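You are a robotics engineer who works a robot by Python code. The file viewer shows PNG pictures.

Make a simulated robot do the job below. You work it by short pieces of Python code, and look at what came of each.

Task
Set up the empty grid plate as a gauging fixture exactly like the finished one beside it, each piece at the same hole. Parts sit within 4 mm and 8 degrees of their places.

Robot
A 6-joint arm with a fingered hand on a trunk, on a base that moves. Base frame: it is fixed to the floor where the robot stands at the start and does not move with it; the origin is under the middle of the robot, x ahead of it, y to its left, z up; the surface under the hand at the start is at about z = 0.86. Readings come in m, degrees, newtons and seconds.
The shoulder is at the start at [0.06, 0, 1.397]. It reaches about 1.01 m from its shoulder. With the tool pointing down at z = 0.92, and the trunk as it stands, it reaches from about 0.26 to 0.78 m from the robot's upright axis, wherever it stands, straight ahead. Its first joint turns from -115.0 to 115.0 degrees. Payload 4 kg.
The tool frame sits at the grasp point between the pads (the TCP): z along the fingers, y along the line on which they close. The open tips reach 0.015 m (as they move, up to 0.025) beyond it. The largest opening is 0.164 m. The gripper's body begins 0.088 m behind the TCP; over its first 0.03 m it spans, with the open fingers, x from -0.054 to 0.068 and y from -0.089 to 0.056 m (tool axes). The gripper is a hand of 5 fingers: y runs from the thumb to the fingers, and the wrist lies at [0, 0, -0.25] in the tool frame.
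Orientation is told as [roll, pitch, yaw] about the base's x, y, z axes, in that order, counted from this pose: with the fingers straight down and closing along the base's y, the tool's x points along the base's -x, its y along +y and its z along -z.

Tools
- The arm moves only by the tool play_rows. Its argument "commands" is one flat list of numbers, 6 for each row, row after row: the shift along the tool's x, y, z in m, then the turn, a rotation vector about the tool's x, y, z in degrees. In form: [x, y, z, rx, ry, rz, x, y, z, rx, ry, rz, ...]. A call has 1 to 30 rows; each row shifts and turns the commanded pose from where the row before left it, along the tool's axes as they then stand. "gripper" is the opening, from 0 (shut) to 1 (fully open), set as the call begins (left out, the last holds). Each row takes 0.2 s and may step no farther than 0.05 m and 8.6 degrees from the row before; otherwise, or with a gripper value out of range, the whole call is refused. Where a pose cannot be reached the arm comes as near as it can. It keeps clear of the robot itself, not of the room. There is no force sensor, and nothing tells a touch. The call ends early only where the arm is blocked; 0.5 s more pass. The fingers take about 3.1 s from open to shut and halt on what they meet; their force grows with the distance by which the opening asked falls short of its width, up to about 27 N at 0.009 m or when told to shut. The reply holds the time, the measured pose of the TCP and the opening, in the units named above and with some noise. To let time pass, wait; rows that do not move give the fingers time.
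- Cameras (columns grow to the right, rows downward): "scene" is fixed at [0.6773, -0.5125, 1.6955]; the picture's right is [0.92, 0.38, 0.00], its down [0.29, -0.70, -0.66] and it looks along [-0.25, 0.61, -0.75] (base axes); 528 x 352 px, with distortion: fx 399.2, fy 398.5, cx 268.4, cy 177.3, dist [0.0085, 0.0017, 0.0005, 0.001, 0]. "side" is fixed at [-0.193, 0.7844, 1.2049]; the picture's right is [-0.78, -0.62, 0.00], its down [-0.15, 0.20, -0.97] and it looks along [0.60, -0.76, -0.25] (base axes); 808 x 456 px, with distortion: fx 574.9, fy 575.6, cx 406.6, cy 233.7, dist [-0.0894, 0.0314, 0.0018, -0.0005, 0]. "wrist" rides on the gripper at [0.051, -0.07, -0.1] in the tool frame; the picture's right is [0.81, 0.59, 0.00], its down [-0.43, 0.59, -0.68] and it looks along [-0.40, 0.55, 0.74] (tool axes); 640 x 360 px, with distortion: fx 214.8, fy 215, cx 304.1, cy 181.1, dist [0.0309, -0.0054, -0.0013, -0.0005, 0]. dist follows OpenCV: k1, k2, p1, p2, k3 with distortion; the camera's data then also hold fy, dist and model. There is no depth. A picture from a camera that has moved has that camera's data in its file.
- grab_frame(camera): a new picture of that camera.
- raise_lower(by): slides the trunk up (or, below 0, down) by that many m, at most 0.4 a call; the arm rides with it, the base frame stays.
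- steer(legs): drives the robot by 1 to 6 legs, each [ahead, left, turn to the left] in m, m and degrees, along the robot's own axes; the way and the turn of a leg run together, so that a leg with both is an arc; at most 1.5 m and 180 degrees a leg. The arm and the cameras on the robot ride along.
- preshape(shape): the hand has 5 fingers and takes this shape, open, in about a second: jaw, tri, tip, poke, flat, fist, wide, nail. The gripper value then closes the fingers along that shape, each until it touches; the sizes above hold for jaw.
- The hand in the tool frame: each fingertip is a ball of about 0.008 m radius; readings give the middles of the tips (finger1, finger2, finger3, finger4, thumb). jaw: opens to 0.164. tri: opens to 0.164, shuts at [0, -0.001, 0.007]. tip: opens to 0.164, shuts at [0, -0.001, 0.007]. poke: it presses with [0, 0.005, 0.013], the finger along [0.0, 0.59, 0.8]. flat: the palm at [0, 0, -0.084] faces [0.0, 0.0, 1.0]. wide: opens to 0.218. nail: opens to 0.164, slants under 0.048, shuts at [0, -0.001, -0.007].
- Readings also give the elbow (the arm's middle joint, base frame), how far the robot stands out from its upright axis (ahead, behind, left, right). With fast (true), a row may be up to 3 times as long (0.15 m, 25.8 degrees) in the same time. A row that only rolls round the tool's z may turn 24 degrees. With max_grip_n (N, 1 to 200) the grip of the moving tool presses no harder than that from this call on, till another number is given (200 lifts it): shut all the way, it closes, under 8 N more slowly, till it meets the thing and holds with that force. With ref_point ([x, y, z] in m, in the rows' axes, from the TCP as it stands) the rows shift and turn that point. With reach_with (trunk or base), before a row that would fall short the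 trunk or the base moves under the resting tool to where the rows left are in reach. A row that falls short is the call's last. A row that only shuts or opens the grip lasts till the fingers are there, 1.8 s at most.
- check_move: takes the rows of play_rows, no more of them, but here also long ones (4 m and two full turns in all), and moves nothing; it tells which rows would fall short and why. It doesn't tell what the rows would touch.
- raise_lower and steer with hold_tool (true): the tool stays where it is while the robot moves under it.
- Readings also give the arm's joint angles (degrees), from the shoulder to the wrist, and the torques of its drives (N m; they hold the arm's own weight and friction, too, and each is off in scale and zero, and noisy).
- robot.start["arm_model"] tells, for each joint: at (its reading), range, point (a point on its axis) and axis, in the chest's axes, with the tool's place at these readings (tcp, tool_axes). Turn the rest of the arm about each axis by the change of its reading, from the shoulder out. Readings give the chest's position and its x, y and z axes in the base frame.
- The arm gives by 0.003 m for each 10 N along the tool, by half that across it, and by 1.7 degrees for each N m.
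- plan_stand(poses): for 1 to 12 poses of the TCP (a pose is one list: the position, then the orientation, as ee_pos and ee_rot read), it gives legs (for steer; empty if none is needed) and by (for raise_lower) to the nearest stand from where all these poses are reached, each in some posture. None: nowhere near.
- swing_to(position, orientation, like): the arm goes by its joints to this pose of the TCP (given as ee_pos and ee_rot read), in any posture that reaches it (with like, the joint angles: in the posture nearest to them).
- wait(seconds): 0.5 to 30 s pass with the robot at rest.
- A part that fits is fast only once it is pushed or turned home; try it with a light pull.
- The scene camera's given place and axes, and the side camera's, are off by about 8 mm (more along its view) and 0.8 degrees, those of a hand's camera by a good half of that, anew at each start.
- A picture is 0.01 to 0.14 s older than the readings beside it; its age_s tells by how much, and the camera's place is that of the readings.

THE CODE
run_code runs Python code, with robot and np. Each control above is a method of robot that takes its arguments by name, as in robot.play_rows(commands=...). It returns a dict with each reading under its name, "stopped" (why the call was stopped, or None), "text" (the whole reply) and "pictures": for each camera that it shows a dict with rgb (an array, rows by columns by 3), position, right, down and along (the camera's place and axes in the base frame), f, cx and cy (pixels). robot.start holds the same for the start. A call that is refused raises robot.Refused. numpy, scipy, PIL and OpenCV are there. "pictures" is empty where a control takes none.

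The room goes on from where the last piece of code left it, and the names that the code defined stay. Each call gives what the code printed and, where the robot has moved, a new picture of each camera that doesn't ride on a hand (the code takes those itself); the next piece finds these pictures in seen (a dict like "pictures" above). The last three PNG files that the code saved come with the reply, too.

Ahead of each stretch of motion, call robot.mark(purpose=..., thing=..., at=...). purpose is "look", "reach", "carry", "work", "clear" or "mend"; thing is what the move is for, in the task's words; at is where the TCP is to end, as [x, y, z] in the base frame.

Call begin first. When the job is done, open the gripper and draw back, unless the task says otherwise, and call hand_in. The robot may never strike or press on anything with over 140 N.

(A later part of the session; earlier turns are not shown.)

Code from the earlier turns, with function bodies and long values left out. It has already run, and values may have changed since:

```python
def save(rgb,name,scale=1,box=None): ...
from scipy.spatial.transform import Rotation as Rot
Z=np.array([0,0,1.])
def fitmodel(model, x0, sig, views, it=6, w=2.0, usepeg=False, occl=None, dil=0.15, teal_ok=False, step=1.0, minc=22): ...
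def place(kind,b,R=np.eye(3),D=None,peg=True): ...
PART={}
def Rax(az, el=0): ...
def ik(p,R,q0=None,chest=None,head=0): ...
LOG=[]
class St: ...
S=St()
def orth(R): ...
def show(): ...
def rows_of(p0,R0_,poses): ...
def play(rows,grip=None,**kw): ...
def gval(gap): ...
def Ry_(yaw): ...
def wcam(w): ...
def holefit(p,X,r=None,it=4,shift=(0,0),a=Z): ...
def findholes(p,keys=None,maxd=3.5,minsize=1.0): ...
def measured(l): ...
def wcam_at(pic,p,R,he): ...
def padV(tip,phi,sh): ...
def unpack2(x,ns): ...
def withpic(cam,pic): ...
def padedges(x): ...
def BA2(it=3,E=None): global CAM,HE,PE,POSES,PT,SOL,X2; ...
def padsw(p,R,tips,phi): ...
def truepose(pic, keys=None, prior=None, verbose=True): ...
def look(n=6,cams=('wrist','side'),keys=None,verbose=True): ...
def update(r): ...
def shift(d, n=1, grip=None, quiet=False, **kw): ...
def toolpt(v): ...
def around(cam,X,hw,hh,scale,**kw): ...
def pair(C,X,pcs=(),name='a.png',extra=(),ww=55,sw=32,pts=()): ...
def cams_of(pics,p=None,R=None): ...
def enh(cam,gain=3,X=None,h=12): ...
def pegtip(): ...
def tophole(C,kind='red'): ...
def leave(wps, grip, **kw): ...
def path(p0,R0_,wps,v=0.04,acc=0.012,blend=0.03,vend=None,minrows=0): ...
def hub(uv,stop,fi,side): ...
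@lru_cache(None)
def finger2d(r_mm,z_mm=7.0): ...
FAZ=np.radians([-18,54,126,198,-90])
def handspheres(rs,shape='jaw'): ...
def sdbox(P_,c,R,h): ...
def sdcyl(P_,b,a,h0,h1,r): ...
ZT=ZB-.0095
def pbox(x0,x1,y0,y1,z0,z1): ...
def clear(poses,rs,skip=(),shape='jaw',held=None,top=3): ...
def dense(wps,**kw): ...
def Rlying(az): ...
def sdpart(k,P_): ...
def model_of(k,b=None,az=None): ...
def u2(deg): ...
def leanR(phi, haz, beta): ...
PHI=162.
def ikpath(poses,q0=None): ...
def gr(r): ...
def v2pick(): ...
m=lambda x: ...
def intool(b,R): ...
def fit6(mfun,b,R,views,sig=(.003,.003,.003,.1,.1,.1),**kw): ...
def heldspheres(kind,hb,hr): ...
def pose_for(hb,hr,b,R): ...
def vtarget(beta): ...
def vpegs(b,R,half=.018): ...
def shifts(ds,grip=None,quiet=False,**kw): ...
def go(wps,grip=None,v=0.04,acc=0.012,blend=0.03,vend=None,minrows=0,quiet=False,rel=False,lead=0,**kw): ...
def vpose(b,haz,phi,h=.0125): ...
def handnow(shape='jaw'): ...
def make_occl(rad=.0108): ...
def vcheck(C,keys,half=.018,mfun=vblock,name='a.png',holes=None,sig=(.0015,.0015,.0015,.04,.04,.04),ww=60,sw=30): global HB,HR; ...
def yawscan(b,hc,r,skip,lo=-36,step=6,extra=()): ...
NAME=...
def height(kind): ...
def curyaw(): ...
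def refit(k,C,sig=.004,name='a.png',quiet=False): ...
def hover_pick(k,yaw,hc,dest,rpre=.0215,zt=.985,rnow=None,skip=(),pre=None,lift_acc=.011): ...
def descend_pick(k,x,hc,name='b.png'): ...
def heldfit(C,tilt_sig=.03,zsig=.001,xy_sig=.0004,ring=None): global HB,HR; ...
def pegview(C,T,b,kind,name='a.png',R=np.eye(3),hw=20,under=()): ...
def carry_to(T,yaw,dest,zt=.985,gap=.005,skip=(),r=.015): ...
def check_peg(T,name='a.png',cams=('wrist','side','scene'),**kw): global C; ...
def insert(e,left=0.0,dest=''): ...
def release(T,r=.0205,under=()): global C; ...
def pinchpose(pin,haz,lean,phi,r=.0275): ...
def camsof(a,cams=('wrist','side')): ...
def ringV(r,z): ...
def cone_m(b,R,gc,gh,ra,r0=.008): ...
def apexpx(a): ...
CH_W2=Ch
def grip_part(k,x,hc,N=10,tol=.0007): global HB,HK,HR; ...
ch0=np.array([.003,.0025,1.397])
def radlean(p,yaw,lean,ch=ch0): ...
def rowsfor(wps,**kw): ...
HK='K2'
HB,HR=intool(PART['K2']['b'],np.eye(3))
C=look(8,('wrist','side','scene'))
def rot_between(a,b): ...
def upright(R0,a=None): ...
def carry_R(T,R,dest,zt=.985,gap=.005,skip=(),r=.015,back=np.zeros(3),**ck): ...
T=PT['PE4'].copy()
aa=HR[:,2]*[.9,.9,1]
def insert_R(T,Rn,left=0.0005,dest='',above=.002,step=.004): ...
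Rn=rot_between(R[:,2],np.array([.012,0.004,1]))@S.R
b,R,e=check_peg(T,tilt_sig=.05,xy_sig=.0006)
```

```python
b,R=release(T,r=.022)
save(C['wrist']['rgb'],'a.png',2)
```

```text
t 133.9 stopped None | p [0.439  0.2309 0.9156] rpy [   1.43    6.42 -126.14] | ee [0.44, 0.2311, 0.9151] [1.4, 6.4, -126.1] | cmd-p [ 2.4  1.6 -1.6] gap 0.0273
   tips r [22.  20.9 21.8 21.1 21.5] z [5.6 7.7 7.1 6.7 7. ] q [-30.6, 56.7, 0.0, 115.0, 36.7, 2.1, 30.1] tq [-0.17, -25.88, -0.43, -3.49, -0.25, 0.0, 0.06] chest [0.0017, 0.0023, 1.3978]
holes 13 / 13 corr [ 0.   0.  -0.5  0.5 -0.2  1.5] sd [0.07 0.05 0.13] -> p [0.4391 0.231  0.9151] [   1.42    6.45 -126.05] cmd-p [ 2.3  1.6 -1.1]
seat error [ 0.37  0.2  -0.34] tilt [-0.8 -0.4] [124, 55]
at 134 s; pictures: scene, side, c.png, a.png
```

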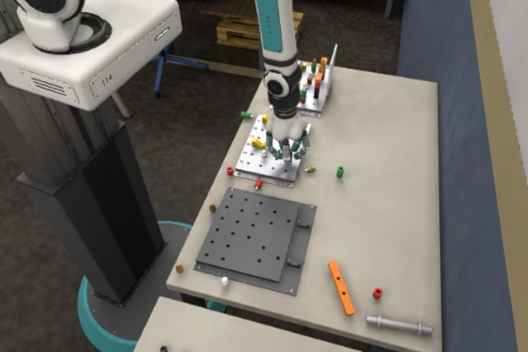

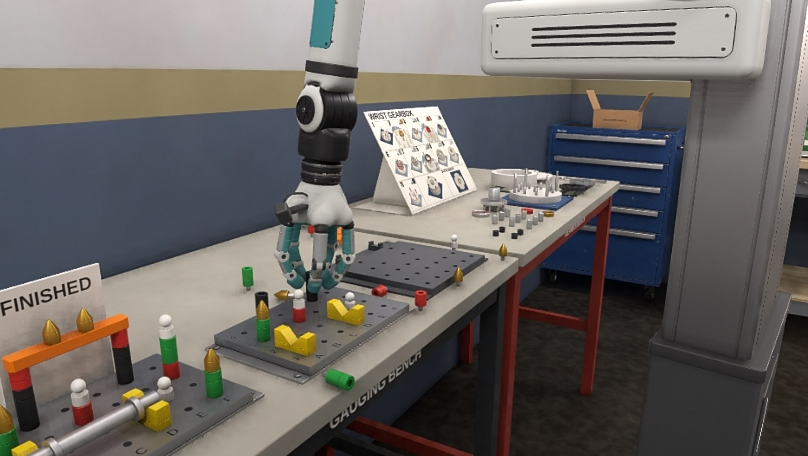

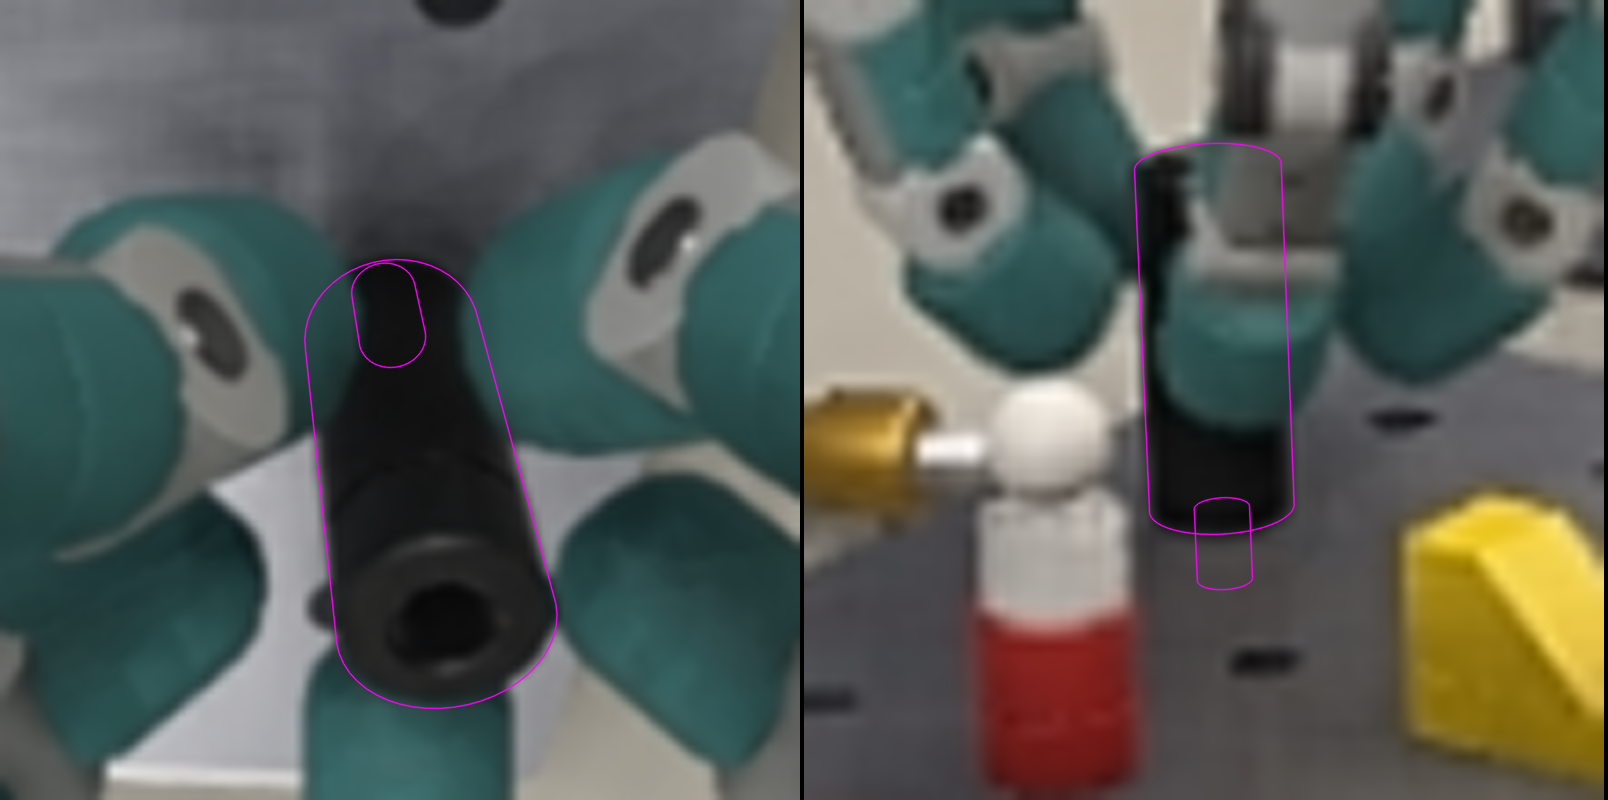

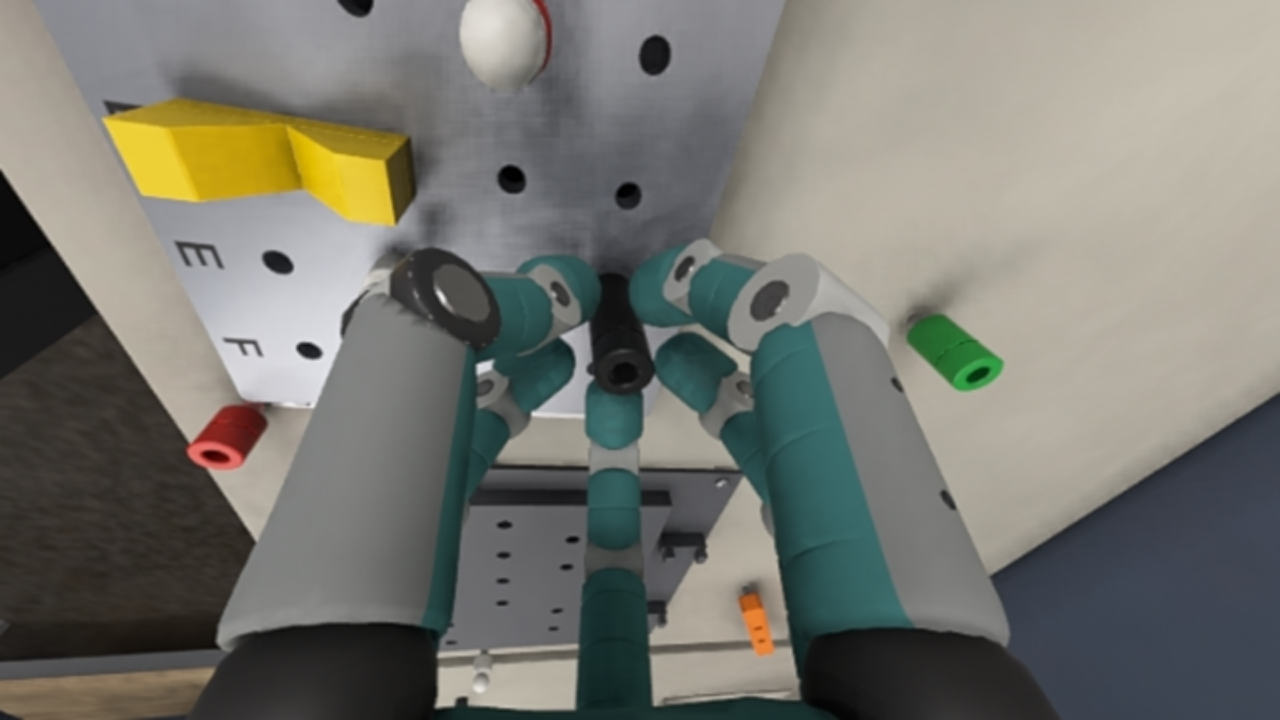

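```python
for i,l in enumerate(LOG):
    tp=np.array(l['tips'])*1000; r=np.hypot(tp[:,0],tp[:,1]); az=np.degrees(np.arctan2(tp[:,1],tp[:,0]))
    d=(az-np.degrees(FAZ)+180)%360-180
    if l['t']<75: print(i,l['t'],'cmd r %.1f'%((l['g']*164+16.4)/2),'r',r.round(0),'daz',d.round(0),'z',tp[:,2].round(0),'ee',np.round(l['ee'],3),np.round(l['rot'],0))
```

```text
0 3.9 cmd r 21.7 r [22. 21. 22. 21. 22.] daz [-2. -3.  1.  2.  1.] z [5. 7. 7. 6. 6.] ee [0.475 0.127 0.926] [-0. -0. 44.]
1 5.2 cmd r 21.7 r [22. 21. 22. 21. 22.] daz [-2. -3.  1.  2.  1.] z [5. 7. 7. 6. 6.] ee [0.474 0.127 0.889] [-0.  0. 44.]
2 5.7 cmd r 21.7 r [22. 21. 22. 21. 22.] daz [-2. -3.  1.  2.  1.] z [5. 7. 7. 6. 6.] ee [0.475 0.129 0.891] [-0. -0. 44.]
3 7.1 cmd r 8.2 r [13. 14. 13. 13. 14.] daz [ 3.  1.  0. -2.  0.] z [6. 6. 6. 6. 6.] ee [0.475 0.129 0.891] [-0. -0. 44.]
4 10.6 cmd r 8.2 r [14. 14. 13. 13. 14.] daz [-2.  1.  0. -2.  0.] z [6. 6. 6. 6. 6.] ee [0.397 0.297 0.911] [  0.   0. -23.]
5 11.3 cmd r 8.2 r [14. 14. 13. 13. 14.] daz [-2.  1.  0. -2.  0.] z [6. 6. 6. 6. 6.] ee [0.395 0.299 0.908] [  0.   0. -23.]
6 12.3 cmd r 8.2 r [14. 14. 13. 14. 14.] daz [-2.  1.  0.  3.  0.] z [6. 6. 6. 6. 6.] ee [0.393 0.298 0.902] [  0.   0. -23.]
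7 13.2 cmd r 8.2 r [14. 14. 13. 14. 14.] daz [-2.  1.  0.  3.  0.] z [6. 6. 6. 6. 6.] ee [0.395 0.299 0.896] [  0.   0. -23.]
8 14.0 cmd r 8.2 r [14. 14. 13. 14. 14.] daz [-2.  1.  0.  3.  0.] z [6. 6. 6. 6. 6.] ee [0.394 0.298 0.898] [  0.   0. -23.]
9 15.0 cmd r 8.2 r [13. 12. 13. 13. 13.] daz [-3.  1.  3. -0.  3.] z [5. 6. 5. 6. 5.] ee [0.395 0.298 0.895] [  0.   0. -23.]
10 15.8 cmd r 8.2 r [13. 13. 13. 13. 13.] daz [-3.  2.  3. -0.  3.] z [5. 5. 5. 6. 5.] ee [0.395 0.298 0.898] [  0.  -0. -23.]
11 16.4 cmd r 8.2 r [13. 13. 13. 13. 13.] daz [-3.  2.  3. -0.  3.] z [5. 5. 5. 6. 5.] ee [0.394 0.298 0.895] [  0.   0. -23.]
12 17.7 cmd r 22.2 r [22. 22. 22. 22. 22.] daz [ 4.  1. -1.  2.  1.] z [7. 6. 7. 6. 5.] ee [0.394 0.298 0.895] [  0.   0. -23.]
13 22.3 cmd r 34.2 r [33. 35. 34. 34. 34.] daz [0. 0. 1. 2. 1.] z [7. 7. 6. 6. 6.] ee [0.741 0.145 0.923] [   0.   -0. -128.]
14 24.8 cmd r 65.0 r [64. 64. 64. 64. 65.] daz [-0. -0.  0. -0.  0.] z [8. 7. 7. 7. 7.] ee [0.735 0.128 0.899] [  -0.   -0. -172.]
15 25.8 cmd r 65.0 r [64. 64. 64. 64. 65.] daz [-0. -0.  0. -0.  0.] z [8. 7. 7. 7. 7.] ee [0.736 0.129 0.879] [  -0.    0. -173.]
16 26.5 cmd r 52.0 r [57. 57. 57. 56. 55.] daz [-0.  0. -2. -0.  0.] z [7. 7. 8. 7. 7.] ee [0.737 0.126 0.878] [  -0.    0. -173.]
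17 27.6 cmd r 52.0 r [51. 53. 56. 57. 51.] daz [-1. -0.  0. -0. -0.] z [6. 6. 8. 8. 7.] ee [0.737 0.127 0.878] [  -0.    0. -173.]
18 29.4 cmd r 52.0 r [51. 53. 53. 53. 51.] daz [-1. -0. -3.  2. -0.] z [6. 6. 8. 7. 7.] ee [0.736 0.128 0.939] [  -0.    0. -173.]
19 35.5 cmd r 52.0 r [51. 53. 52. 53. 51.] daz [-1. -0. -0.  1. -0.] z [6. 6. 6. 7. 7.] ee [0.347 0.258 0.949] [ -62.   70. -146.]
20 36.5 cmd r 52.0 r [51. 53. 52. 53. 51.] daz [-1. -0. -2.  1. -0.] z [6. 6. 7. 7. 7.] ee [0.347 0.254 0.944] [ -62.   70. -146.]
21 37.8 cmd r 52.0 r [51. 53. 52. 52. 51.] daz [-1. -0. -2.  1. -0.] z [6. 6. 7. 7. 7.] ee [0.347 0.256 0.937] [ -62.   70. -145.]
22 38.7 cmd r 52.0 r [51. 53. 52. 52. 51.] daz [-1. -0. -2.  1. -0.] z [6. 6. 7. 7. 7.] ee [0.346 0.253 0.935] [ -62.   70. -146.]
23 39.4 cmd r 52.0 r [51. 53. 52. 52. 51.] daz [-1. -0. -2.  1. -0.] z [6. 6. 6. 7. 7.] ee [0.348 0.253 0.938] [ -62.   70. -146.]
24 40.5 cmd r 62.5 r [61. 62. 60. 62. 62.] daz [-0. -0.  5. -4.  0.] z [5. 6. 6. 6. 6.] ee [0.346 0.254 0.946] [ -63.   70. -146.]
25 41.6 cmd r 62.5 r [61. 62. 63. 61. 62.] daz [-0. -0.  5. -5.  0.] z [5. 6. 6. 7. 6.] ee [0.348 0.255 0.951] [ -63.   70. -146.]
26 43.2 cmd r 69.0 r [69. 69. 66. 67. 68.] daz [-0.  0.  5. -6.  0.] z [6. 7. 6. 6. 7.] ee [0.347 0.253 0.95 ] [ -62.   69. -146.]
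27 44.3 cmd r 78.0 r [78. 78. 78. 78. 77.] daz [-0.  0.  0. -0. -0.] z [6. 7. 7. 7. 8.] ee [0.346 0.253 0.956] [ -62.   69. -146.]
28 48.6 cmd r 34.0 r [33. 33. 34. 34. 34.] daz [ 1.  1.  1. -1. -1.] z [6. 6. 7. 7. 6.] ee [0.586 0.15  0.922] [  -0.   -0. -131.]
29 49.8 cmd r 34.0 r [33. 33. 34. 34. 34.] daz [ 1.  1.  1. -1. -1.] z [6. 6. 7. 7. 6.] ee [0.585 0.149 0.888] [  -0.    0. -131.]
30 50.5 cmd r 8.2 r [29. 29. 27. 29. 29.] daz [ 0. -1. -1.  0.  0.] z [8. 6. 7. 7. 6.] ee [0.586 0.15  0.889] [   0.    0. -131.]
31 51.6 cmd r 8.2 r [25. 16. 25. 27. 15.] daz [-1.  2. -1.  2.  0.] z [6. 8. 8. 7. 7.] ee [0.586 0.15  0.889] [   0.    0. -131.]
32 55.7 cmd r 8.2 r [20. 14. 19. 19. 14.] daz [ 2.  5. -6.  9. -2.] z [5. 6. 5. 4. 6.] ee [0.341 0.362 0.914] [ -0.  -0. 172.]
33 56.6 cmd r 8.2 r [20. 14. 19. 19. 14.] daz [ 2.  5. -6.  9. -2.] z [5. 6. 5. 4. 6.] ee [0.347 0.364 0.906] [  2.  -5. 172.]
34 57.9 cmd r 8.2 r [20. 14. 19. 19. 14.] daz [ 2.  5. -6.  9. -2.] z [5. 6. 5. 4. 6.] ee [0.344 0.364 0.895] [  2.  -5. 172.]
35 59.8 cmd r 40.0 r [44. 39. 40. 43. 40.] daz [ 2.  1.  1. -0.  0.] z [6. 6. 6. 6. 7.] ee [0.343 0.363 0.896] [  2.  -5. 172.]
36 63.4 cmd r 21.5 r [22. 21. 21. 21. 21.] daz [-1. -1.  1.  1.  0.] z [7. 7. 8. 7. 6.] ee [0.352 0.111 0.925] [  -0.    0. -147.]
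37 64.5 cmd r 21.5 r [22. 21. 21. 21. 21.] daz [-1. -1.  1.  1.  0.] z [7. 7. 8. 7. 6.] ee [0.354 0.11  0.902] [  -0.    0. -147.]
38 65.0 cmd r 21.5 r [22. 21. 21. 21. 21.] daz [-1. -1.  1.  1.  0.] z [7. 7. 8. 7. 6.] ee [0.352 0.111 0.9  ] [  -0.    0. -147.]
39 66.1 cmd r 8.2 r [15. 14. 15. 13. 14.] daz [-3. -6. -3. -0. -1.] z [5. 6. 7. 7. 7.] ee [0.352 0.11  0.9  ] [  -0.    0. -147.]
40 69.9 cmd r 8.2 r [13. 15. 14. 13. 13.] daz [ 1.  2.  4. -4.  0.] z [5. 6. 6. 6. 6.] ee [0.385 0.369 0.92 ] [ -0.  -0. 170.]
41 71.0 cmd r 8.2 r [14. 15. 14. 13. 13.] daz [-0. -2. -4. -4.  0.] z [6. 7. 7. 6. 6.] ee [0.382 0.368 0.907] [ -0.  -0. 170.]
42 72.4 cmd r 20.5 r [19. 20. 21. 21. 20.] daz [ 1. -1. -2. -1. -1.] z [6. 6. 8. 7. 6.] ee [0.382 0.368 0.907] [ -0.  -0. 170.]
at 134 s; pictures: none, as the robot has not moved
```

```python
TE4=PT['PE4']+Z*.0445
def bestq(p,R,ch=ch0):
    out=[]
    for q0 in ([-20,50,110,0,30,30.],[0,50,120,80,70,-40.],[0,50,120,-80,70,100.],[0,50,120,100,-70,0.],[0,50,120,-100,-70,100.]):
        q,er=ik(p,R,q0=np.array(q0),chest=ch); out.append((round(float(er),2),np.round(q).astype(int)))
    return out
pin=TE4+Z*.010
for dz in (0,-.1):
  for haz in (-60,-70,-82,-95,-110,-125):
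    o=[]
    for beta in (75,81,86,90):
        p,R=pinchpose(pin,haz,beta,PHI,.025); q,er=ik(p,R,q0=np.array([0,50,120,-80,70,30.]),chest=ch0+[0,0,dz]); q2,er2=ik(p,R,q0=np.array([0,50,120,100,-70,-100.]),chest=ch0+[0,0,dz])
        o.append((beta,np.round(q).astype(int).tolist() if er<.1 else round(float(er),1)))
    print(dz,haz,o)
print([l['q'] for l in LOG[19:21]])
```

```text
0 -60 [(75, 5.0), (81, 24.0), (86, 40.1), (90, 53.1)]
0 -70 [(75, [0, 82, 88, 68, 79, -62]), (81, 12.0), (86, 28.6), (90, 41.9)]
0 -82 [(75, [1, 80, 97, 80, 76, -69]), (81, 2.0), (86, 19.2), (90, 33.0)]
0 -95 [(75, [2, 79, 105, 94, 75, -77]), (81, 0.7), (86, 18.0), (90, 31.8)]
0 -110 [(75, [0, 80, 114, 113, 80, -85]), (81, 15.3), (86, 30.9), (90, 43.7)]
0 -125 [(75, 23.4), (81, 40.4), (86, 54.7), (90, 66.4)]
-0.1 -60 [(75, 8.5), (81, 27.2), (86, 43.1), (90, 55.9)]
-0.1 -70 [(75, [0, 66, 101, 68, 79, -60]), (81, 14.4), (86, 30.8), (90, 44.0)]
-0.1 -82 [(75, [1, 64, 110, 79, 76, -66]), (81, 3.2), (86, 20.4), (90, 34.2)]
-0.1 -95 [(75, [2, 63, 119, 94, 75, -74]), (81, 0.4), (86, 17.8), (90, 31.7)]
-0.1 -110 [(75, [0, 63, 127, 113, 79, -82]), (81, 12.6), (86, 28.6), (90, 41.6)]
-0.1 -125 [(75, 16.7), (81, 34.6), (86, 49.7), (90, 61.8)]
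[[-2.3, 83.7, 0.0, 106.6, 85.8, 79.8, -82.2], [-1.6, 84.7, 0.0, 105.6, 85.2, 79.7, -82.2]]
at 134 s; pictures: none, as the robot has not moved
```

```python
C=look(8,('wrist','side','scene'))
Cs={'wrist':CH_W2['wrist'],'side':C['side'],'scene':C['scene']}
v=PART['R2']; x0=np.r_[v['b'],v['az']]
x,inf=fitmodel(lambda x:model_of('R2',x[:3],x[3]),x0,[.003,.003,.0003,.08],list(Cs.values()),w=2,step=.7,it=6,minc=18)
print((x-x0)*[1000,1000,1000,57.3],inf['n'],inf['sd']*1000)
pair(Cs,x[:3],model_of('R2',x[:3],x[3]),'a.png')
def pinR2(b,az,h=.010): return np.r_[b[:2],ZT+.0089]+u2(np.degrees(az))*h
pin=pinR2(v['b'],v['az']); haz=np.degrees(v['az'])-180
for gam in (24,27,30,33):
    p,R=pinchpose(pin+Z*.0005,haz,gam,PHI,.02875)
    print(gam,[clear([(p,R)],r,top=4) for r in (.0325,)],clear([(p,R)],.0245,skip=['R2'],top=2))
    print(ik(p,R,q0=np.array([-10,60,120,60,30,-30.]),chest=ch0))
```

```text
holes 13 / 13 corr [ 0.   0.  -0.5  0.5 -0.2  1.4] sd [0.07 0.05 0.13] -> p [0.4391 0.231  0.9151] [   1.42    6.45 -126.05] cmd-p [ 2.3  1.6 -1.1]
[-0.25760832 -0.78936753 -0.35884479 -3.27665273] [85, 52, 25] [ 0.13206515  0.05571987  0.08203649 11.2339923 ]
24 [[(-2.1, 'plate', 'f5.2', 0), (-1.7, 'bench', 'f3.2', 0), (1.3, 'R2', 'f4.2', 0), (4.6, 'traybase', 'f3.2', 0)]] [(-2.4, 'plate', 'f5.2', 0), (0.9, 'bench', 'f3.2', 0)]
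(array([ -7.31760005,  63.35179072, 120.21491484,  98.46715277,  24.29176393, -80.68889746]), np.float64(1.686071443009392e-12))
27 [[(-1.9, 'bench', 'f3.2', 0), (-0.4, 'plate', 'f5.2', 0), (1.3, 'R2', 'f4.2', 0), (3.4, 'traybase', 'f3.2', 0)]] [(-0.8, 'plate', 'f5.2', 0), (1.0, 'bench', 'f3.2', 0)]
(array([ -5.22332647,  64.14922476, 119.63930707,  95.84737957,  27.15311685, -80.31446579]), np.float64(2.5374545291118636e-12))
30 [[(-2.1, 'bench', 'f3.2', 0), (1.2, 'plate', 'f5.2', 0), (1.4, 'R2', 'f4.2', 0), (2.2, 'traybase', 'f3.2', 0)]] [(0.8, 'plate', 'f5.2', 0), (1.1, 'bench', 'f3.2', 0)]
(array([ -3.1765245 ,  65.05702122, 118.91217763,  93.27008951,  29.999301  , -79.93599153]), np.float64(4.89066667422582e-13))
33 [[(-2.3, 'bench', 'f3.2', 0), (1.0, 'traybase', 'f3.2', 0), (1.4, 'R2', 'f3.2', 0), (2.1, 'tray', 'f3.1', 0)]] [(1.2, 'bench', 'f3.2', 0), (2.5, 'plate', 'f5.2', 0)]
(array([ -1.18753284,  66.07068238, 118.03718564,  90.74594352,  32.83677316, -79.54998938]), np.float64(4.798186076988866e-13))
at 134 s; pictures: a.png
```

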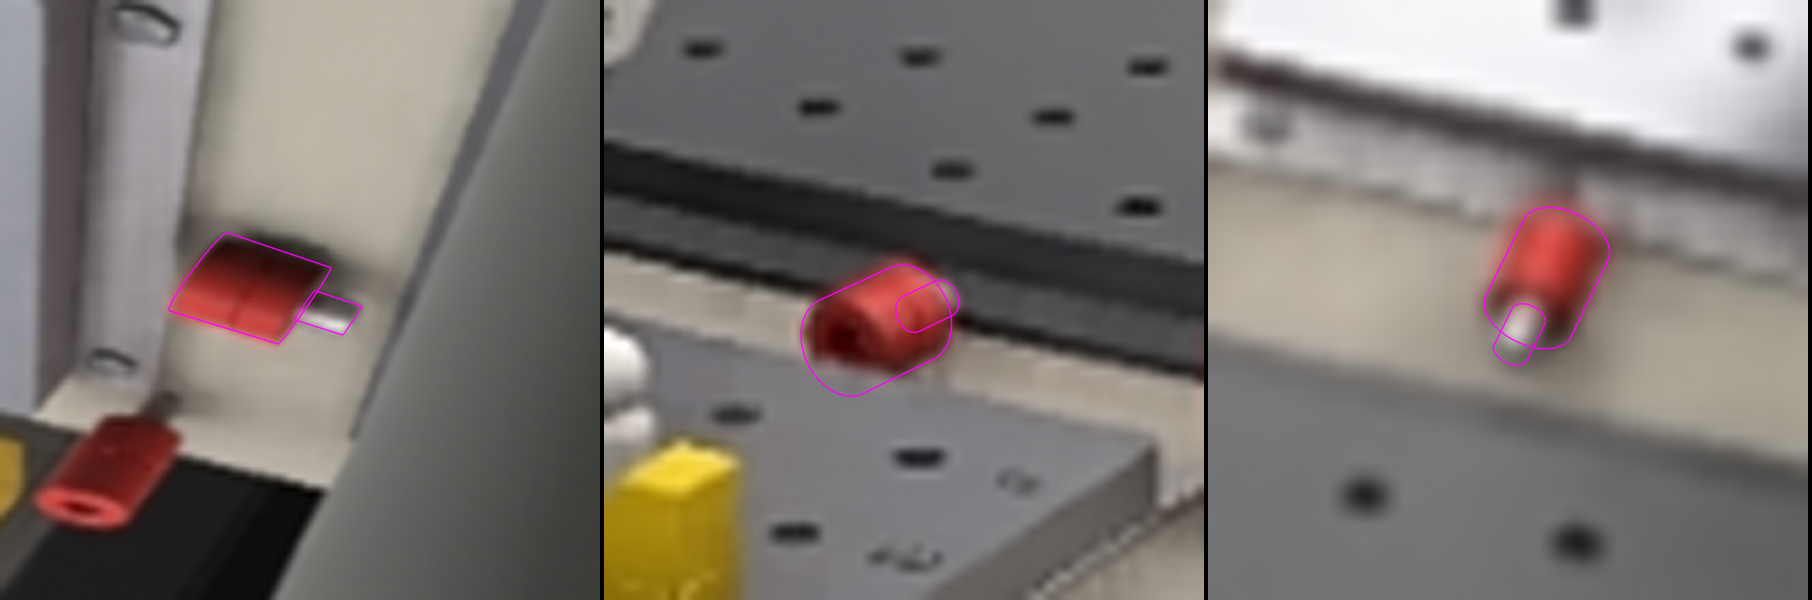

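```python
v=PART['R2']; v['b'][:2]=(v['b'][:2]+x[:2])/2; v['az']=(v['az']+x[3])/2
pin=pinR2(v['b'],v['az'],.009); haz=np.degrees(v['az'])-180
pg,RG=pinchpose(pin+Z*.002,haz,30,PHI,.02875)
ph=pg+Z*.020
wps=[(S.p+Z*.045,S.R),(ph+Z*.05,RG),(ph,RG)]; kw=dict(v=.03,acc=.010,vend=.003,blend=.025)
ds=dense(wps,**kw); print(clear(ds,.0325,skip=[],top=4))
rows,poses=rowsfor(wps,**kw); print(len(poses)); print(robot.check_move(commands=rows)['text'][:80])
print(np.round(ikpath(poses),0))
assert clear(ds,.0325)[0][0]>3
robot.mark(purpose='reach',thing='lying red standoff for E4',at=[float(a) for a in pg])
go(wps,grip=gr(.0325),**kw)
C=look(8,('wrist','side','scene')); x,inf=refit('R2',C); save(C['wrist']['rgb'],'c.png',2)
```

```text
[(9.7, 'R2', 'f4.2', 43), (13.6, 'K2', 'f2.2', 0), (17.5, 'tray', 'f3.2', 43), (19.4, 'bench', 'f3.2', 43)]
11
every row is in reach
fingertips at the last pose, as now bent (base frame): [[0
[[-31.  56. 115.  21.   3.  45.   0.]
 [-30.  53. 117.  17.   4.  49.   0.]
 [-28.  50. 120.  57.   5.   5.   0.]
 [-23.  49. 124.  99.  10. -46.   0.]
 [-17.  50. 126. 102.  17. -61.   0.]
 [-10.  51. 127.  96.  24. -67.   0.]
 [ -5.  53. 127.  90.  29. -72.   0.]
 [ -3.  57. 125.  90.  30. -75.   0.]
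 [ -3.  59. 123.  92.  30. -77.   0.]
 [ -3.  61. 122.  93.  30. -78.   0.]
 [ -3.  62. 122.  93.  30. -78.   0.]]
t 137.7 stopped None | p [0.3914 0.1436 0.9081] rpy [ -10.56   28.71 -105.74] | ee [0.392, 0.1435, 0.9073] [-10.5, 28.7, -105.7] | cmd-p [3.2 2.  1. ] gap 0.0482
   tips r [33.5 32.1 32.2 32.1 32.2] z [5.5 7.1 7.  6.7 6.9] q [-2.8, 61.6, 0.0, 122.1, 93.8, 30.5, -79.0] tq [-0.13, -24.12, 0.1, -0.31, -0.4, 1.02, 0.03] chest [0.0025, 0.0008, 1.397]
holes 12 / 12 corr [-0.7  0.   0.7  0.2 -1.4  0.7] sd [0.05 0.07 0.07] -> p [0.3907 0.1436 0.9088] [ -10.47   28.74 -105.66] cmd-p [3.9 2.  0.3]
R2 moved by [-0.37 -0.3   0.51] 0.5 [117, 52, 2] 0.1 sd [0.1  0.04] in tool [-39.5  15.8  19.5]
at 138 s; pictures: scene, side, a.png, c.png
```

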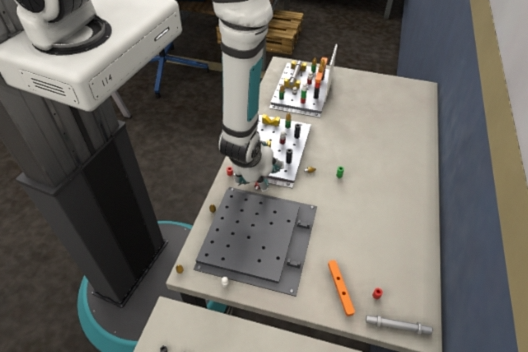

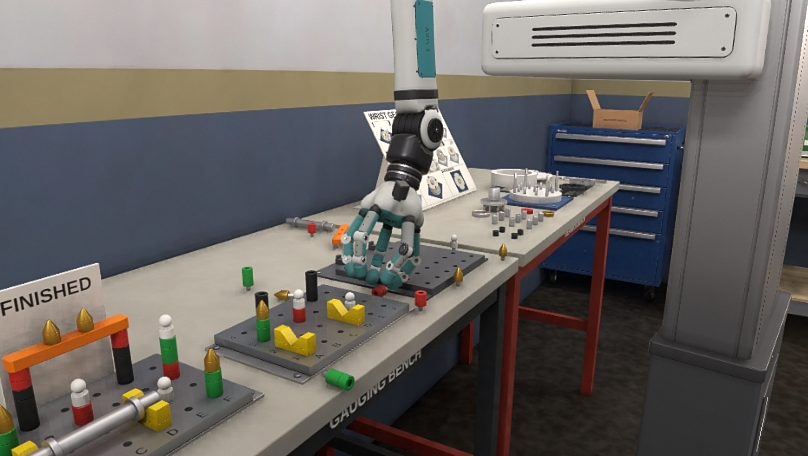

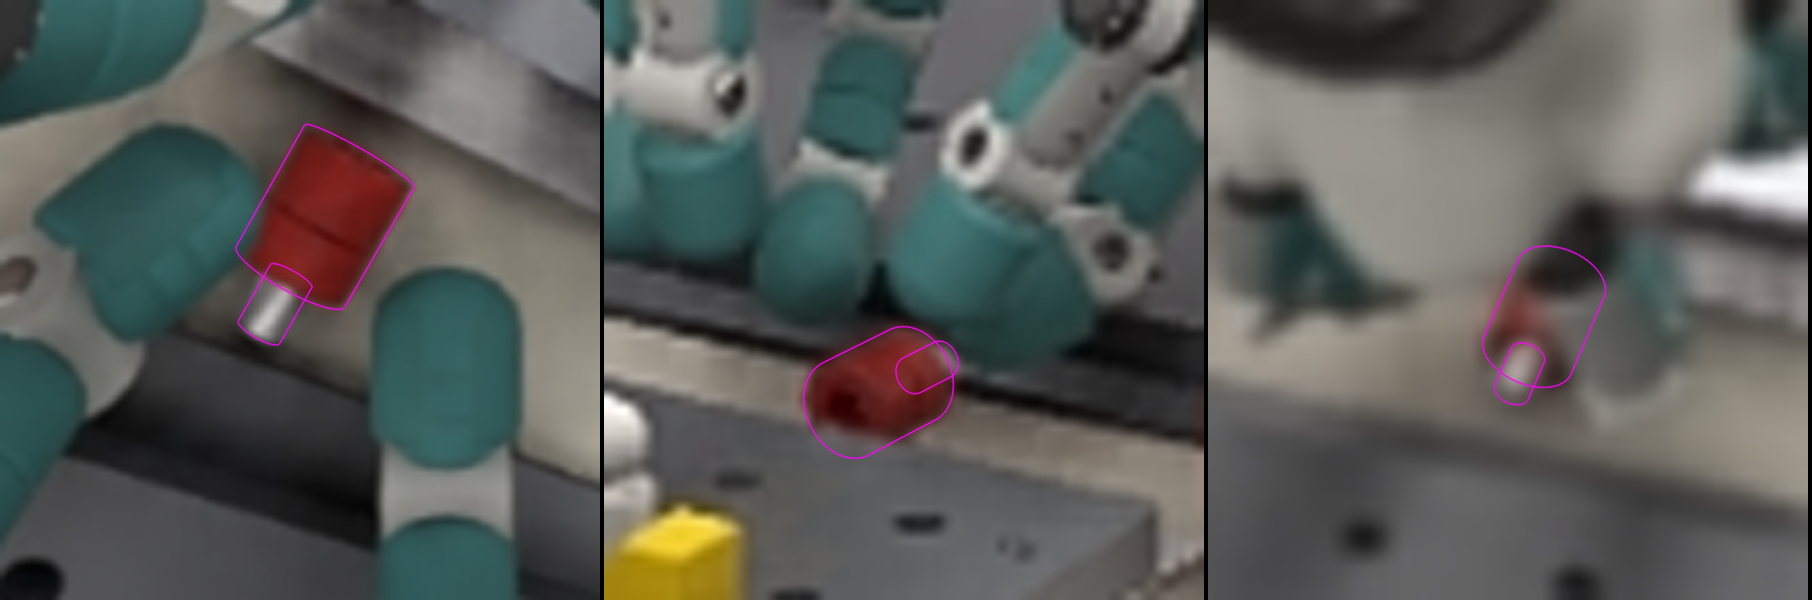

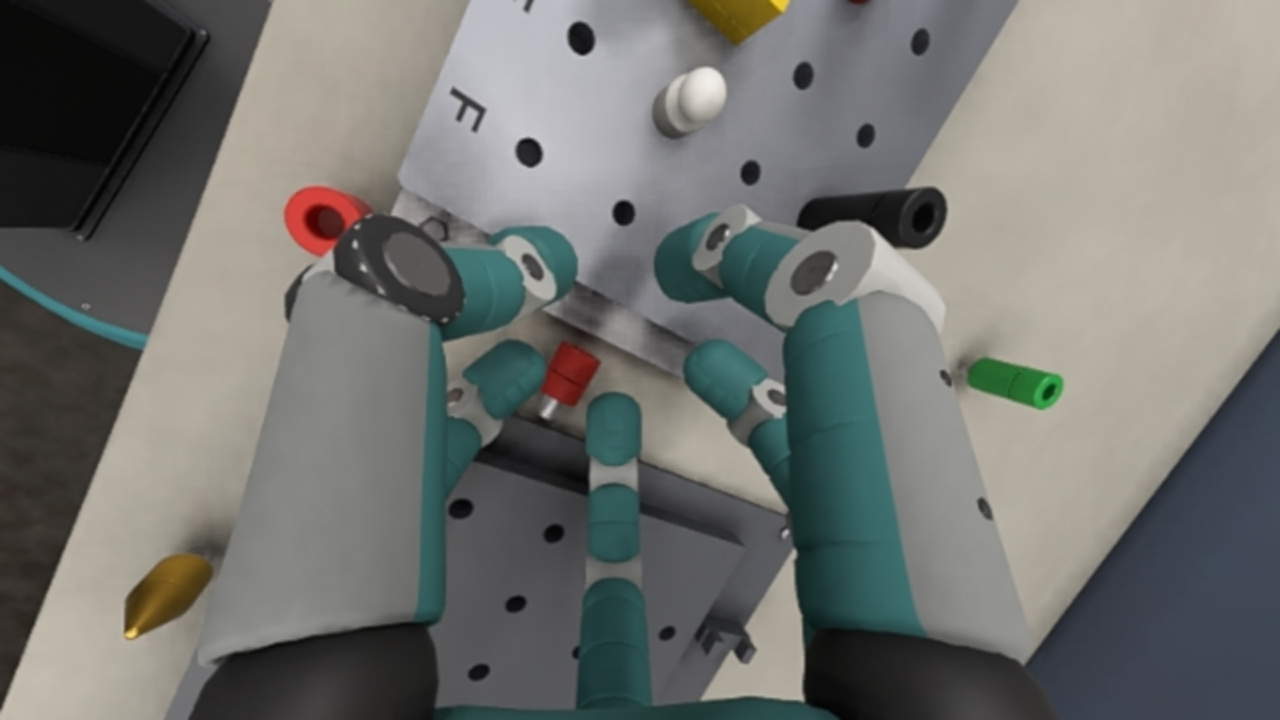

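```python
v=PART['R2']; v['b'][:2]=x[:2]; v['az']=x[3]
pin=pinR2(v['b'],v['az'],.0085); haz=np.degrees(v['az'])-180
pg,RG=pinchpose(pin+Z*.002,haz,30,PHI,.02875)
print(clear([(pg,RG)],.0325,top=4))
go([(pg,RG)],v=.008,acc=.004,rel=True)
C=look(8,('wrist','side','scene')); x,inf=refit('R2',C,sig=.0015)
def pinchpt(r=.02875,phi=PHI): return toolpt(u2(phi)*r*.809+Z*.0067)
pin=pinR2(x[:3],x[3],.0085); d=pinchpt()-pin; a=u2(np.degrees(x[3])); print('pinch error along,across,up',d@a*1000,d@np.cross(Z,a)*1000,d[2]*1000)
```

```text
[(-0.6, 'bench', 'f3.2', 0), (1.3, 'R2', 'f4.2', 0), (2.9, 'traybase', 'f3.2', 0), (3.0, 'tray', 'f3.1', 0)]
t 138.7 stopped None | p [0.3928 0.1429 0.8902] rpy [ -10.31   28.28 -105.16] | ee [0.3922, 0.143, 0.8888] [-10.3, 28.3, -105.1] | cmd-p [ 4.4  1.2 -0. ] gap 0.0482
   tips r [33.5 32.1 32.2 32.1 32.2] z [5.5 7.1 7.  6.7 6.9] q [-3.0, 64.6, 0.0, 119.5, 94.2, 30.0, -79.9] tq [0.22, -25.19, -0.26, -0.62, -0.34, 1.04, -0.05] chest [0.0026, 0.0008, 1.397]
holes 8 / 8 corr [ 1.3 -0.1  0.2  0.2 -2.5  1.3] sd [0.05 0.06 0.09] -> p [0.3941 0.1428 0.8904] [ -10.16   28.33 -105.01] cmd-p [ 3.1  1.3 -0.3]
R2 moved by [-0.67  0.54  2.87] 0.5 [142, 33, 0] 0.1 sd [0.12 0.06] in tool [-29.4   8.1   2.7]
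pinch error along,across,up -0.2963656622804139 -1.4855946768257906 2.8747015537170517
at 139 s; pictures: scene, side, a.png
```

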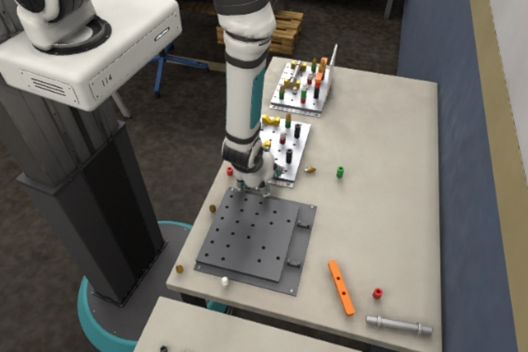

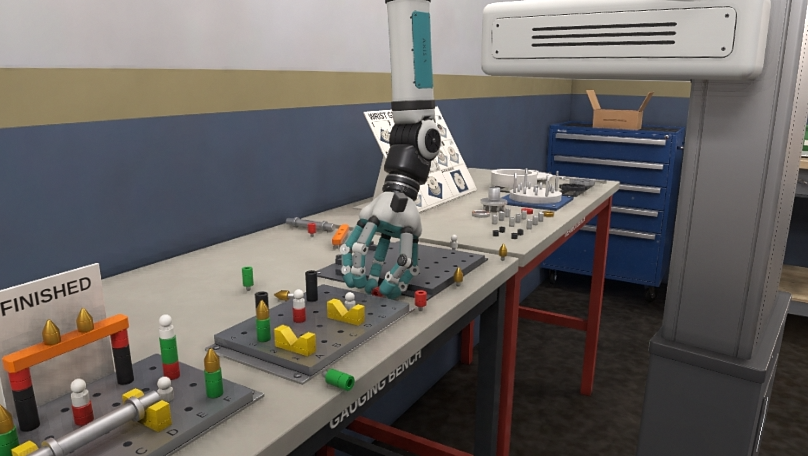

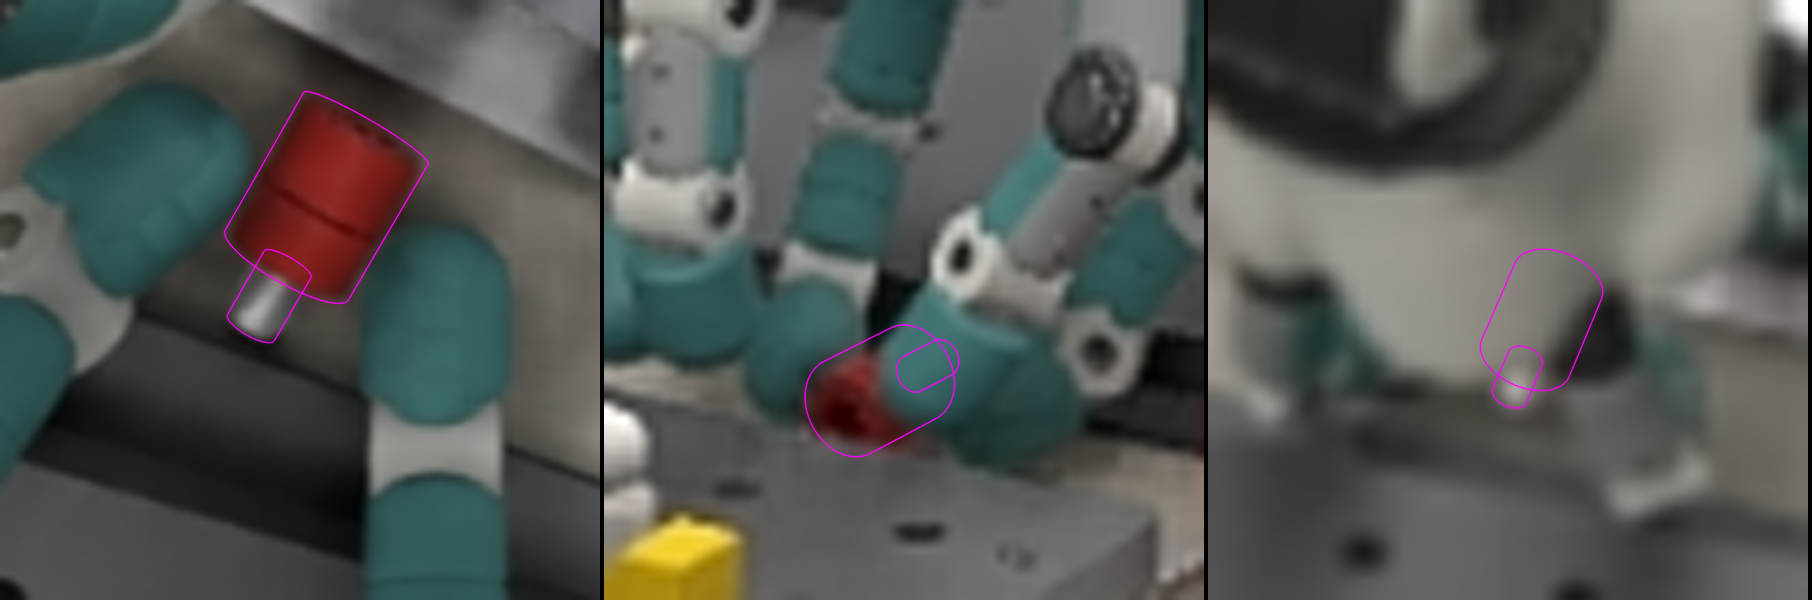

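```python
def fitlying(k,C,z):
    v=PART[k]; x0=np.r_[v['b'][:2],z,v['az']]
    x,inf=fitmodel(lambda x:model_of(k,x[:3],x[3]),x0,[.002,.002,.00005,.05],[C['wrist']],w=2,step=.7,it=6,teal_ok=True,occl=make_occl(),minc=18)
    print(k,((x-x0)*[1000,1000,1000,57.3]).round(2),inf['n'],inf['dil']); return x
x=fitlying('R2',C,.8701)
pin=pinR2(x[:3],x[3],.0085); d=pinchpt()-pin; a=u2(np.degrees(x[3])); print('pinch error along,across,up',d@a*1000,d@np.cross(Z,a)*1000,d[2]*1000)
tips=[toolpt(t) for t in S.tips]; print(np.round([(t[2]-ZT)*1000 for t in tips],1))
w=C['wrist']
pair({'wrist':w,'side':C['side']},x[:3],model_of('R2',x[:3],x[3]),'a.png',ww=35,pts=[toolpt(u2(126)*.0322+Z*.0067),toolpt(u2(198)*.0322+Z*.0067),pin])
```

```text
R2 [ 0.41 -0.03 -0.01  0.52] [141] [-0.29095079]
pinch error along,across,up 0.3805864949233478 -0.4850714105134859 2.8747015537170517
[41.1 28.2 10.  10.5 28.6]
at 139 s; pictures: a.png
```

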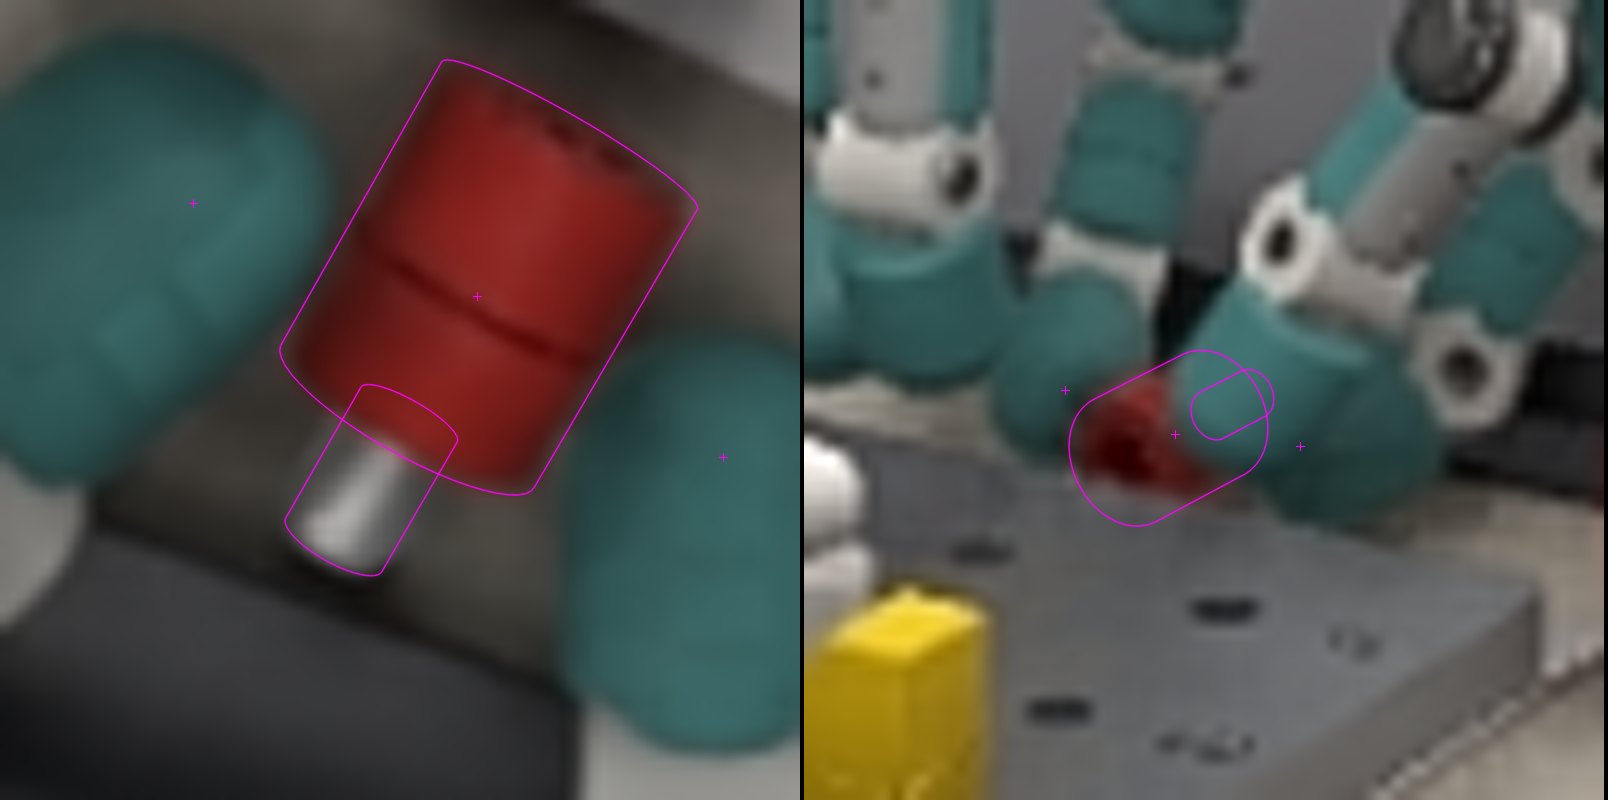

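```python
PART['R2']['b'][:2]=x[:2]; PART['R2']['az']=x[3]
ac=np.cross(Z,a)
shifts([-Z*.0025+ac*.0004],quiet=True)
shifts([-Z*.0004,np.zeros(3),np.zeros(3),np.zeros(3)],grip=gr(.0245),max_grip_n=8)
def tipinfo():
    tp=np.array(S.tips)*1000; r=np.hypot(tp[:,0],tp[:,1]); az=np.degrees(np.arctan2(tp[:,1],tp[:,0])); d=(az-np.degrees(FAZ)+180)%360-180
    print('r',r.round(1),'daz',d.round(0),'sep34',np.linalg.norm(tp[2]-tp[3]).round(1),'mid',((tp[2]+tp[3])/2).round(1))
tipinfo()
C=look(8,('wrist','side','scene'))
HK='R2'
def fitheld(C,b,R,cams=('wrist',),sig=(.0015,.0015,.0015,.08,.08,.001),name='a.png',ww=40):
    global HB,HR
    kind=PART[HK]['kind']
    b,R,inf=fit6(lambda b,R:place(kind,b,R),b,R,[C[c] for c in cams],sig=sig,w=1.8,it=7,step=.7,teal_ok=True,occl=make_occl(),minc=14,usepeg=True)
    HB,HR=intool(b,R); ax=HR[:,2]; mid=(np.array(S.tips[2])+np.array(S.tips[3]))/2; h=(mid-HB)@ax
    print('axis in tool: along pair %.3f z %.3f lateral %.3f -> rel angle %.1f'%(ax@u2(PHI),ax[2],ax@u2(PHI+90),np.degrees(np.arctan2(ax[2],-ax@u2(PHI)))),'| pinch h %.1f off'%(h*1000),((mid-HB-h*ax)*1000).round(1),'| world axis',R[:,2].round(3),inf['n'],(inf['sd'][:5]*1000).round(1))
    if name: pair({c:C[c] for c in C},b+R[:,2]*.006,place(kind,b,R),name,ww=ww)
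    return b,R
b,R=fitheld(C,np.r_[x[:2],.8706]+a*.002,Rax(x[3]))
```

```text
t 141.1 stopped None | p [0.3932 0.142  0.887 ] rpy [ -10.27   28.24 -105.13] | ee [0.3934, 0.1426, 0.8868] [-10.3, 28.3, -105.1] | cmd-p [3.6 2.1 0.2] gap 0.0317
   tips r [23.1 24.5 27.4 28.1 24.2] z [6.2 5.8 7.9 7.4 6.7] q [-2.9, 65.0, 0.0, 119.3, 94.6, 30.0, -80.4] tq [-0.21, -24.59, 0.27, -0.27, -0.4, 0.95, 0.18] chest [0.0025, 0.0008, 1.397]
r [23.1 24.5 27.4 28.1 24.2] daz [-0. -2.  0.  0.  0.] sep34 32.6 mid [-21.5   6.6   7.6]
holes 8 / 8 corr [ 0.6  0.6  1.3  0.5 -2.3  1.2] sd [0.04 0.07 0.11] -> p [0.3938 0.1426 0.8883] [ -10.13   28.31 -104.99] cmd-p [ 3.   1.5 -1.1]
axis in tool: along pair -0.853 z 0.519 lateral -0.059 -> rel angle 31.3 | pinch h 8.7 off [ 0.7 -0.7 -1.3] | world axis [-0.038  0.999 -0.025] [170] [ 0.3  0.1  0.7  8.8 86.9]
at 141 s; pictures: scene, side, a.png
```

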